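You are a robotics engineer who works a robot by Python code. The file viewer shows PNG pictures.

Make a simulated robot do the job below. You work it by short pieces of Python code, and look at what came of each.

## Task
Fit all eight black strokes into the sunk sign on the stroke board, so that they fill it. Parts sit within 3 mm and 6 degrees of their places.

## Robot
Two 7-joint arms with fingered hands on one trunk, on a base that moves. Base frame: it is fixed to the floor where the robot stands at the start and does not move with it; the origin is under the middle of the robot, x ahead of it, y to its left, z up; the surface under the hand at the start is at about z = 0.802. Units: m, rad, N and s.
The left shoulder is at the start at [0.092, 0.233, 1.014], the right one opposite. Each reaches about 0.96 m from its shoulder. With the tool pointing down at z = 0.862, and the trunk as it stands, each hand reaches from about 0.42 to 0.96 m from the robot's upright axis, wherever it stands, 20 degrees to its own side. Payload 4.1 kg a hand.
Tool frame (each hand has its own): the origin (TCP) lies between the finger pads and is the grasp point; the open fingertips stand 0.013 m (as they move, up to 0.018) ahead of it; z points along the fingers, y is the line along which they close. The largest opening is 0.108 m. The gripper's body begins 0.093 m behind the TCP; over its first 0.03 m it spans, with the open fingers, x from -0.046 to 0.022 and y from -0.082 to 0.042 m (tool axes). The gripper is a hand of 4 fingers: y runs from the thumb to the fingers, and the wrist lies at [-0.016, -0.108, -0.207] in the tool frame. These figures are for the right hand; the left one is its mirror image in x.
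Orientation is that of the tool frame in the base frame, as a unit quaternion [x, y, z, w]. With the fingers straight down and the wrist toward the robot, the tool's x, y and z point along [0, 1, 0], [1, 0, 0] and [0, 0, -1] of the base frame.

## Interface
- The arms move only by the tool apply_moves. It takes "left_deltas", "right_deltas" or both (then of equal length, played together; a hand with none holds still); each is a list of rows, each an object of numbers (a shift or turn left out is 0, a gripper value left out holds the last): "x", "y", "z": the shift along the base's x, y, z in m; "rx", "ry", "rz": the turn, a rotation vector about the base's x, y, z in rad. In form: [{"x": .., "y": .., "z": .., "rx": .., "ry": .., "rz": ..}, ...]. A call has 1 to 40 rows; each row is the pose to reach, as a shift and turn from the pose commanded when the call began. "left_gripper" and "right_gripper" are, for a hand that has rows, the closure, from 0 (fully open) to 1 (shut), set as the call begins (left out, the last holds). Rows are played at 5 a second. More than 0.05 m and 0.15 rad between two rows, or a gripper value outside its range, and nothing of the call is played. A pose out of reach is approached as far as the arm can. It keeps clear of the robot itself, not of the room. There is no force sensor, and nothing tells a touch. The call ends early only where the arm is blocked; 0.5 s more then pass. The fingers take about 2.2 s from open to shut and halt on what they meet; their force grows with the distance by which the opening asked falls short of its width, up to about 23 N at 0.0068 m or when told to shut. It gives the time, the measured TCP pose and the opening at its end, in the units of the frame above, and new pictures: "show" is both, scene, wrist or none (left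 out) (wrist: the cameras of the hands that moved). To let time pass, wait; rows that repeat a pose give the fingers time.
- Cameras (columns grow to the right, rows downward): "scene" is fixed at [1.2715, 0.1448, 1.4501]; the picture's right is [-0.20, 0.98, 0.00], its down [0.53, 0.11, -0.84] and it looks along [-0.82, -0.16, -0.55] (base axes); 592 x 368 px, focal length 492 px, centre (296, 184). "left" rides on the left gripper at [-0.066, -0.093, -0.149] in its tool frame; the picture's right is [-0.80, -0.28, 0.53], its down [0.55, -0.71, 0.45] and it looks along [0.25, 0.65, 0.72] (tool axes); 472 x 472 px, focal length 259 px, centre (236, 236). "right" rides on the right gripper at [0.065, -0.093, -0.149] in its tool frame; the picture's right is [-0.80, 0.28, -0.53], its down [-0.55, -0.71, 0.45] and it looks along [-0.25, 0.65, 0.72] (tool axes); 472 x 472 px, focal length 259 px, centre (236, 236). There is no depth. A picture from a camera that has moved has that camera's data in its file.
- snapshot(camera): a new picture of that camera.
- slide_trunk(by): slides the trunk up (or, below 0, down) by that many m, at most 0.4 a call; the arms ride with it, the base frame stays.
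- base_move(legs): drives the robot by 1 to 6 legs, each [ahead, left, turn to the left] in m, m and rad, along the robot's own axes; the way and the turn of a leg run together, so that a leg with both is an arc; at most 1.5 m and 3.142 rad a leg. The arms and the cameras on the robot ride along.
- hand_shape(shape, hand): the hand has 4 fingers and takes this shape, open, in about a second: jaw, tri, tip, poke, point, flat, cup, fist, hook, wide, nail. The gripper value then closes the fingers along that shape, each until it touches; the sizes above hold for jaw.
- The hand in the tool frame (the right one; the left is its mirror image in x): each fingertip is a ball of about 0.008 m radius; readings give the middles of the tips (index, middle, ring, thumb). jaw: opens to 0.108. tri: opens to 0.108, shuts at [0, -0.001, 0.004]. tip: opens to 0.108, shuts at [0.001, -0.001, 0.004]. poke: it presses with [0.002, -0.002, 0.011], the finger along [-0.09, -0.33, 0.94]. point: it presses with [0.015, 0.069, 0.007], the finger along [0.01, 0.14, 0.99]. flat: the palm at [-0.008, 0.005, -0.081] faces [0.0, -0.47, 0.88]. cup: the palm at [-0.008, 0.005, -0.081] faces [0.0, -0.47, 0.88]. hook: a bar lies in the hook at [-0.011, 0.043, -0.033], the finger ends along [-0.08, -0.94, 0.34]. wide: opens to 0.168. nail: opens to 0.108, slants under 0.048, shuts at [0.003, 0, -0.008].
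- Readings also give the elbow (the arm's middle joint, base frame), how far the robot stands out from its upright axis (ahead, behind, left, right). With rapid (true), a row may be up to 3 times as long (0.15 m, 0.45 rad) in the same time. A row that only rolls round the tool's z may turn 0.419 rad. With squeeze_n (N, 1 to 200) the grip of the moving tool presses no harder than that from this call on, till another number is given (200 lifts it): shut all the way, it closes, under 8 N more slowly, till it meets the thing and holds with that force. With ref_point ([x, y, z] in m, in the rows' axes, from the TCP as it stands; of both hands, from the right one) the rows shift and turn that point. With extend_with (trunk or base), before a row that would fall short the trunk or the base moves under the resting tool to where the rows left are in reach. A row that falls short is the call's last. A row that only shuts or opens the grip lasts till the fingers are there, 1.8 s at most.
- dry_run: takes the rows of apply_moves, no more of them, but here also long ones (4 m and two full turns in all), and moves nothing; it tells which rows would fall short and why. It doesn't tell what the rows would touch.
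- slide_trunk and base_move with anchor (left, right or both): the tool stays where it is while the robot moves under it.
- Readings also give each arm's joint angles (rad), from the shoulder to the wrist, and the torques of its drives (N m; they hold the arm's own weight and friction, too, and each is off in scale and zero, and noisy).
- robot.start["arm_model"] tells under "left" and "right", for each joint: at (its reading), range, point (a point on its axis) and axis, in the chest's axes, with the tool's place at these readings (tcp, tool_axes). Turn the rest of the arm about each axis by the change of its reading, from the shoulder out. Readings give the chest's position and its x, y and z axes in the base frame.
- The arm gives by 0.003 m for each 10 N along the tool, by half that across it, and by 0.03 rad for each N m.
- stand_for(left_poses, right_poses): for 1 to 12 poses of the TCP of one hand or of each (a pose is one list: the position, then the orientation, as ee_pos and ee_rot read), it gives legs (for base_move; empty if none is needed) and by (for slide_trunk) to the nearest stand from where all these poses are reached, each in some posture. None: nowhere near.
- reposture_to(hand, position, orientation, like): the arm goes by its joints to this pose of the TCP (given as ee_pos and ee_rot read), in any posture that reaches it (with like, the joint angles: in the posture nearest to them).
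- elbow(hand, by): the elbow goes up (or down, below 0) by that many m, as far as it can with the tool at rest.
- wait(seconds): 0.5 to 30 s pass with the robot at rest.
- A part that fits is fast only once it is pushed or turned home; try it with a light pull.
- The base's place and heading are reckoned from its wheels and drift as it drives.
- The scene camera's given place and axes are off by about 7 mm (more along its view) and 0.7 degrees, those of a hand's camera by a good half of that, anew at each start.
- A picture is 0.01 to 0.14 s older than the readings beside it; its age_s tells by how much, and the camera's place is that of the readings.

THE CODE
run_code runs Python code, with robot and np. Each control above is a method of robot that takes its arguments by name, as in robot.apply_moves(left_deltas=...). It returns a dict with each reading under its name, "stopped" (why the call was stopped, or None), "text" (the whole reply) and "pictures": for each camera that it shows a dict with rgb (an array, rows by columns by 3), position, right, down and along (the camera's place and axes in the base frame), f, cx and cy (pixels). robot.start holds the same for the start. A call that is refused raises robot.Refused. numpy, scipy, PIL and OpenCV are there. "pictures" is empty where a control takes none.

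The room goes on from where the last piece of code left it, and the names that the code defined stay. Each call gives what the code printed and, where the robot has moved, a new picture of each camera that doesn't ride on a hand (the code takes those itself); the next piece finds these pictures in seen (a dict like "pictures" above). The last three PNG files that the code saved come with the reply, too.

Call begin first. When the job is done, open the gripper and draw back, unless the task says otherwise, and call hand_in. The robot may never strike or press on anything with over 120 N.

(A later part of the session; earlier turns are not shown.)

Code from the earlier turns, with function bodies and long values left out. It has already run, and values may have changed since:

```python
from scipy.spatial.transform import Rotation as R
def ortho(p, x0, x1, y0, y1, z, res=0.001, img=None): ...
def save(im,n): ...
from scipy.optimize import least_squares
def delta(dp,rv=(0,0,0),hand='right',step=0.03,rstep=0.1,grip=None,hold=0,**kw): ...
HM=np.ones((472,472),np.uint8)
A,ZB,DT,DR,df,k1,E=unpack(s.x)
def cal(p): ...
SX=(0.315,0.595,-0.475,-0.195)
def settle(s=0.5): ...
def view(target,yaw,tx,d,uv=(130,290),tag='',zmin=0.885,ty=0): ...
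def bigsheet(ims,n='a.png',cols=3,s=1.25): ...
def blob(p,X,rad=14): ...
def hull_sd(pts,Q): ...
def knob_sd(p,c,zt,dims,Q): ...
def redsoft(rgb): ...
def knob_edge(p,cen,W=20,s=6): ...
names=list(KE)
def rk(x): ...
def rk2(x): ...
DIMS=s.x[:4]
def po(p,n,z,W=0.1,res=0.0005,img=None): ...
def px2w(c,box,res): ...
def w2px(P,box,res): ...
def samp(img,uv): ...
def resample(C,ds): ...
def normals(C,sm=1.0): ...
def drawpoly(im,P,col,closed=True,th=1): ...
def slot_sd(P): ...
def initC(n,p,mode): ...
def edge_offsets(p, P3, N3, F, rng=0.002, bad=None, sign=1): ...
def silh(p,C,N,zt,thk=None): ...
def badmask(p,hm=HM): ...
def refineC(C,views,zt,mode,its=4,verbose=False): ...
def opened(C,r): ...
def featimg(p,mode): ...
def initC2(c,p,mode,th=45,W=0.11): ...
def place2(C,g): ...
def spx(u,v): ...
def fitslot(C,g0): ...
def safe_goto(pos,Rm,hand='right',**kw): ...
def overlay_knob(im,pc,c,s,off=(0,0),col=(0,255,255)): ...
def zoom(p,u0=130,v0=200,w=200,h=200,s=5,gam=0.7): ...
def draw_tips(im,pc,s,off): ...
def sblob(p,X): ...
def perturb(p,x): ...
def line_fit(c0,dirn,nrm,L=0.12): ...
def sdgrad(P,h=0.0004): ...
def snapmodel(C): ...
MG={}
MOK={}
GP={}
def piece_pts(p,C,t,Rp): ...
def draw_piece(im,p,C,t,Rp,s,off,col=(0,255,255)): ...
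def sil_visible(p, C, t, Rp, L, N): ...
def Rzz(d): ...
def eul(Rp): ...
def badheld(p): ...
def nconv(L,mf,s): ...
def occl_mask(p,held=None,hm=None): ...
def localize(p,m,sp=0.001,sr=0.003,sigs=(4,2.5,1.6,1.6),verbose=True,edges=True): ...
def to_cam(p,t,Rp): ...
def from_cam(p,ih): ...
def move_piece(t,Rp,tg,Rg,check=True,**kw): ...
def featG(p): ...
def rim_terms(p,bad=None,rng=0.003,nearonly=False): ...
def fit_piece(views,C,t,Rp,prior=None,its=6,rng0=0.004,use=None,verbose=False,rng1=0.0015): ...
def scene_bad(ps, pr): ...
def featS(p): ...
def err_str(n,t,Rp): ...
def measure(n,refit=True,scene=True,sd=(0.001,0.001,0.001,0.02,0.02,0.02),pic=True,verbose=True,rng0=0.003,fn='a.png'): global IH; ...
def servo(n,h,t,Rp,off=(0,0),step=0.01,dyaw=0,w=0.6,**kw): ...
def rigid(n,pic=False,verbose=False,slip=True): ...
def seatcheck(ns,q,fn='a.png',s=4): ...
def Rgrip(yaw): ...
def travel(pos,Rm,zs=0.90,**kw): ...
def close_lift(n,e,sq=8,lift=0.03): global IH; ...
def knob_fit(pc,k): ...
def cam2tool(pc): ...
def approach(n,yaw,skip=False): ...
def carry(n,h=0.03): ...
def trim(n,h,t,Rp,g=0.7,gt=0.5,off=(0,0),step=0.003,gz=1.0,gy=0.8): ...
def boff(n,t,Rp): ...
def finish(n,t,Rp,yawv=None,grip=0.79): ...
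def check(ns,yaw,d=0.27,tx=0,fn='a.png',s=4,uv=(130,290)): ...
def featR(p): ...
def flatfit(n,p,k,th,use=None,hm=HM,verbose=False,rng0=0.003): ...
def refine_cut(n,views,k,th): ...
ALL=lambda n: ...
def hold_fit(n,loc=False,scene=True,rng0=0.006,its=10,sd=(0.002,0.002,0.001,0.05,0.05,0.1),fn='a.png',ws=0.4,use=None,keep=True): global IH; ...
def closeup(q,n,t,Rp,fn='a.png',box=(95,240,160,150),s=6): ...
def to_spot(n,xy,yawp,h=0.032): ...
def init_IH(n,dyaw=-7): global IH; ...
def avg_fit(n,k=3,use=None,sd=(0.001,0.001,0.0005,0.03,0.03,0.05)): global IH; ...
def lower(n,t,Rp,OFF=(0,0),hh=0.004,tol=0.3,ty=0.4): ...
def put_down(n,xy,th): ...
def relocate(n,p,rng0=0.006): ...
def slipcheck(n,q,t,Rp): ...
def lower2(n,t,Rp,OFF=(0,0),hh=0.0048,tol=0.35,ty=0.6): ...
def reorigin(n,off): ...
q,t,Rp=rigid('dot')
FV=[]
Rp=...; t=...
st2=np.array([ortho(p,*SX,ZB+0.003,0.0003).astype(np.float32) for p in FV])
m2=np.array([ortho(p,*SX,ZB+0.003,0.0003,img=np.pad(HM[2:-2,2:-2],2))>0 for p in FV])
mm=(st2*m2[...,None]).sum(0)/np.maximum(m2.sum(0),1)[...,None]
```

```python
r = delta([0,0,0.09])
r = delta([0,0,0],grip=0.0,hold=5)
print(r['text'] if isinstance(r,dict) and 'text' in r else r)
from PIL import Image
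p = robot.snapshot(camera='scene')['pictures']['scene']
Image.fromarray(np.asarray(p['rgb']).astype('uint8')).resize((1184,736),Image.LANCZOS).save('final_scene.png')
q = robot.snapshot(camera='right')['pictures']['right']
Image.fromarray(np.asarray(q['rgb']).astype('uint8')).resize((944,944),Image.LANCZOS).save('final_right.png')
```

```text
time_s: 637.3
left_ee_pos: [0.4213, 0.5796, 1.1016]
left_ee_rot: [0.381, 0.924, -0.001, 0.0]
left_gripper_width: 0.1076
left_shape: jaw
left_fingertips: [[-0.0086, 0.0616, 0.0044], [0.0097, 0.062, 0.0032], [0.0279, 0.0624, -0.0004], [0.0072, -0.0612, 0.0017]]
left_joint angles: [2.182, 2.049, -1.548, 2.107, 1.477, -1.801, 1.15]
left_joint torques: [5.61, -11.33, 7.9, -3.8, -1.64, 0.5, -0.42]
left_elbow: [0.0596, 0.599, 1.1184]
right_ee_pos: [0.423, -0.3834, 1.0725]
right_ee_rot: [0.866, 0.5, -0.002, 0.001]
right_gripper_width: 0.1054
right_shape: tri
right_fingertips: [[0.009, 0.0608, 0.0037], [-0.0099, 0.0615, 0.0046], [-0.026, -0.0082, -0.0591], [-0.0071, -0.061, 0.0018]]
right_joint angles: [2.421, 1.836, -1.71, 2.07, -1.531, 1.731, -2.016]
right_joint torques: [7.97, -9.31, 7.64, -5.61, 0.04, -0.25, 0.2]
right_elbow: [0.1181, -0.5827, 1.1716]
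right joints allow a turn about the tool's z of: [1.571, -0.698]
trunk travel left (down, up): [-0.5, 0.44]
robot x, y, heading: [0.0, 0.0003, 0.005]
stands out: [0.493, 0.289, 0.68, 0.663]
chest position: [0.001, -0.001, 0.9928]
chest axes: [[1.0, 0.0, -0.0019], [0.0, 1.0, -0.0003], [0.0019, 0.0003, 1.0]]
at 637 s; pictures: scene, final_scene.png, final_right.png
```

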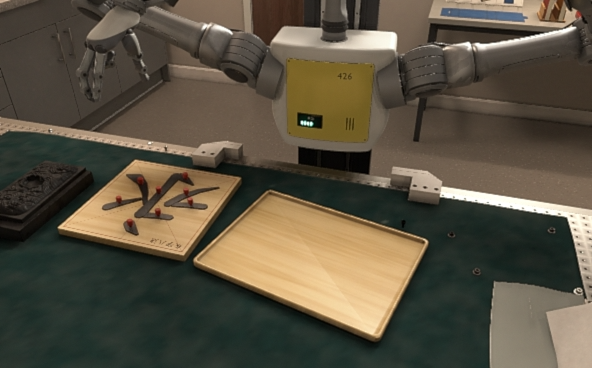

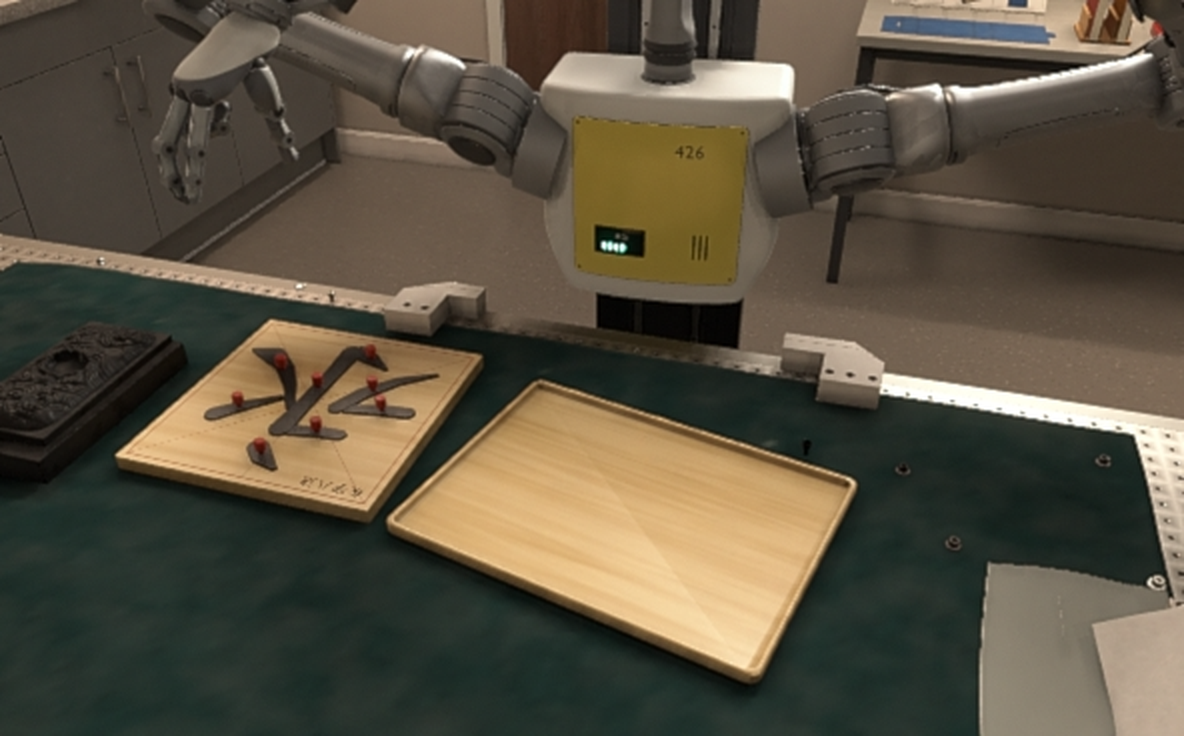

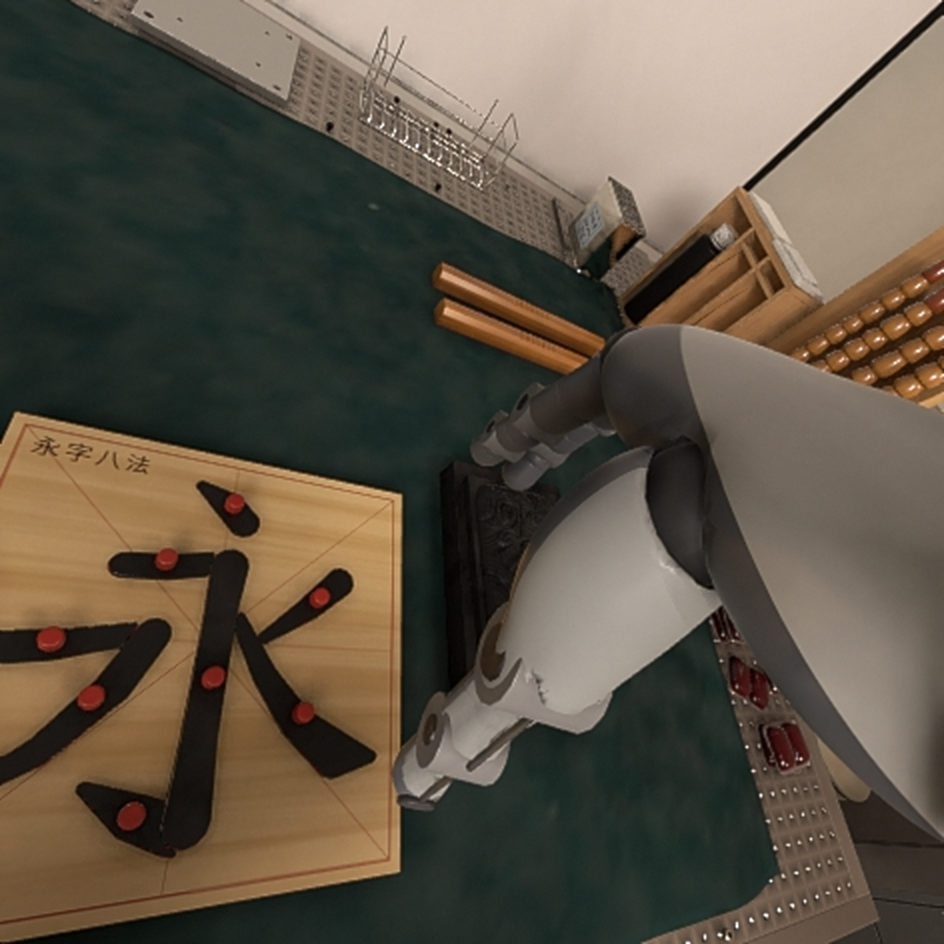

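Request:
hand_in()

```text
Handed in.
```

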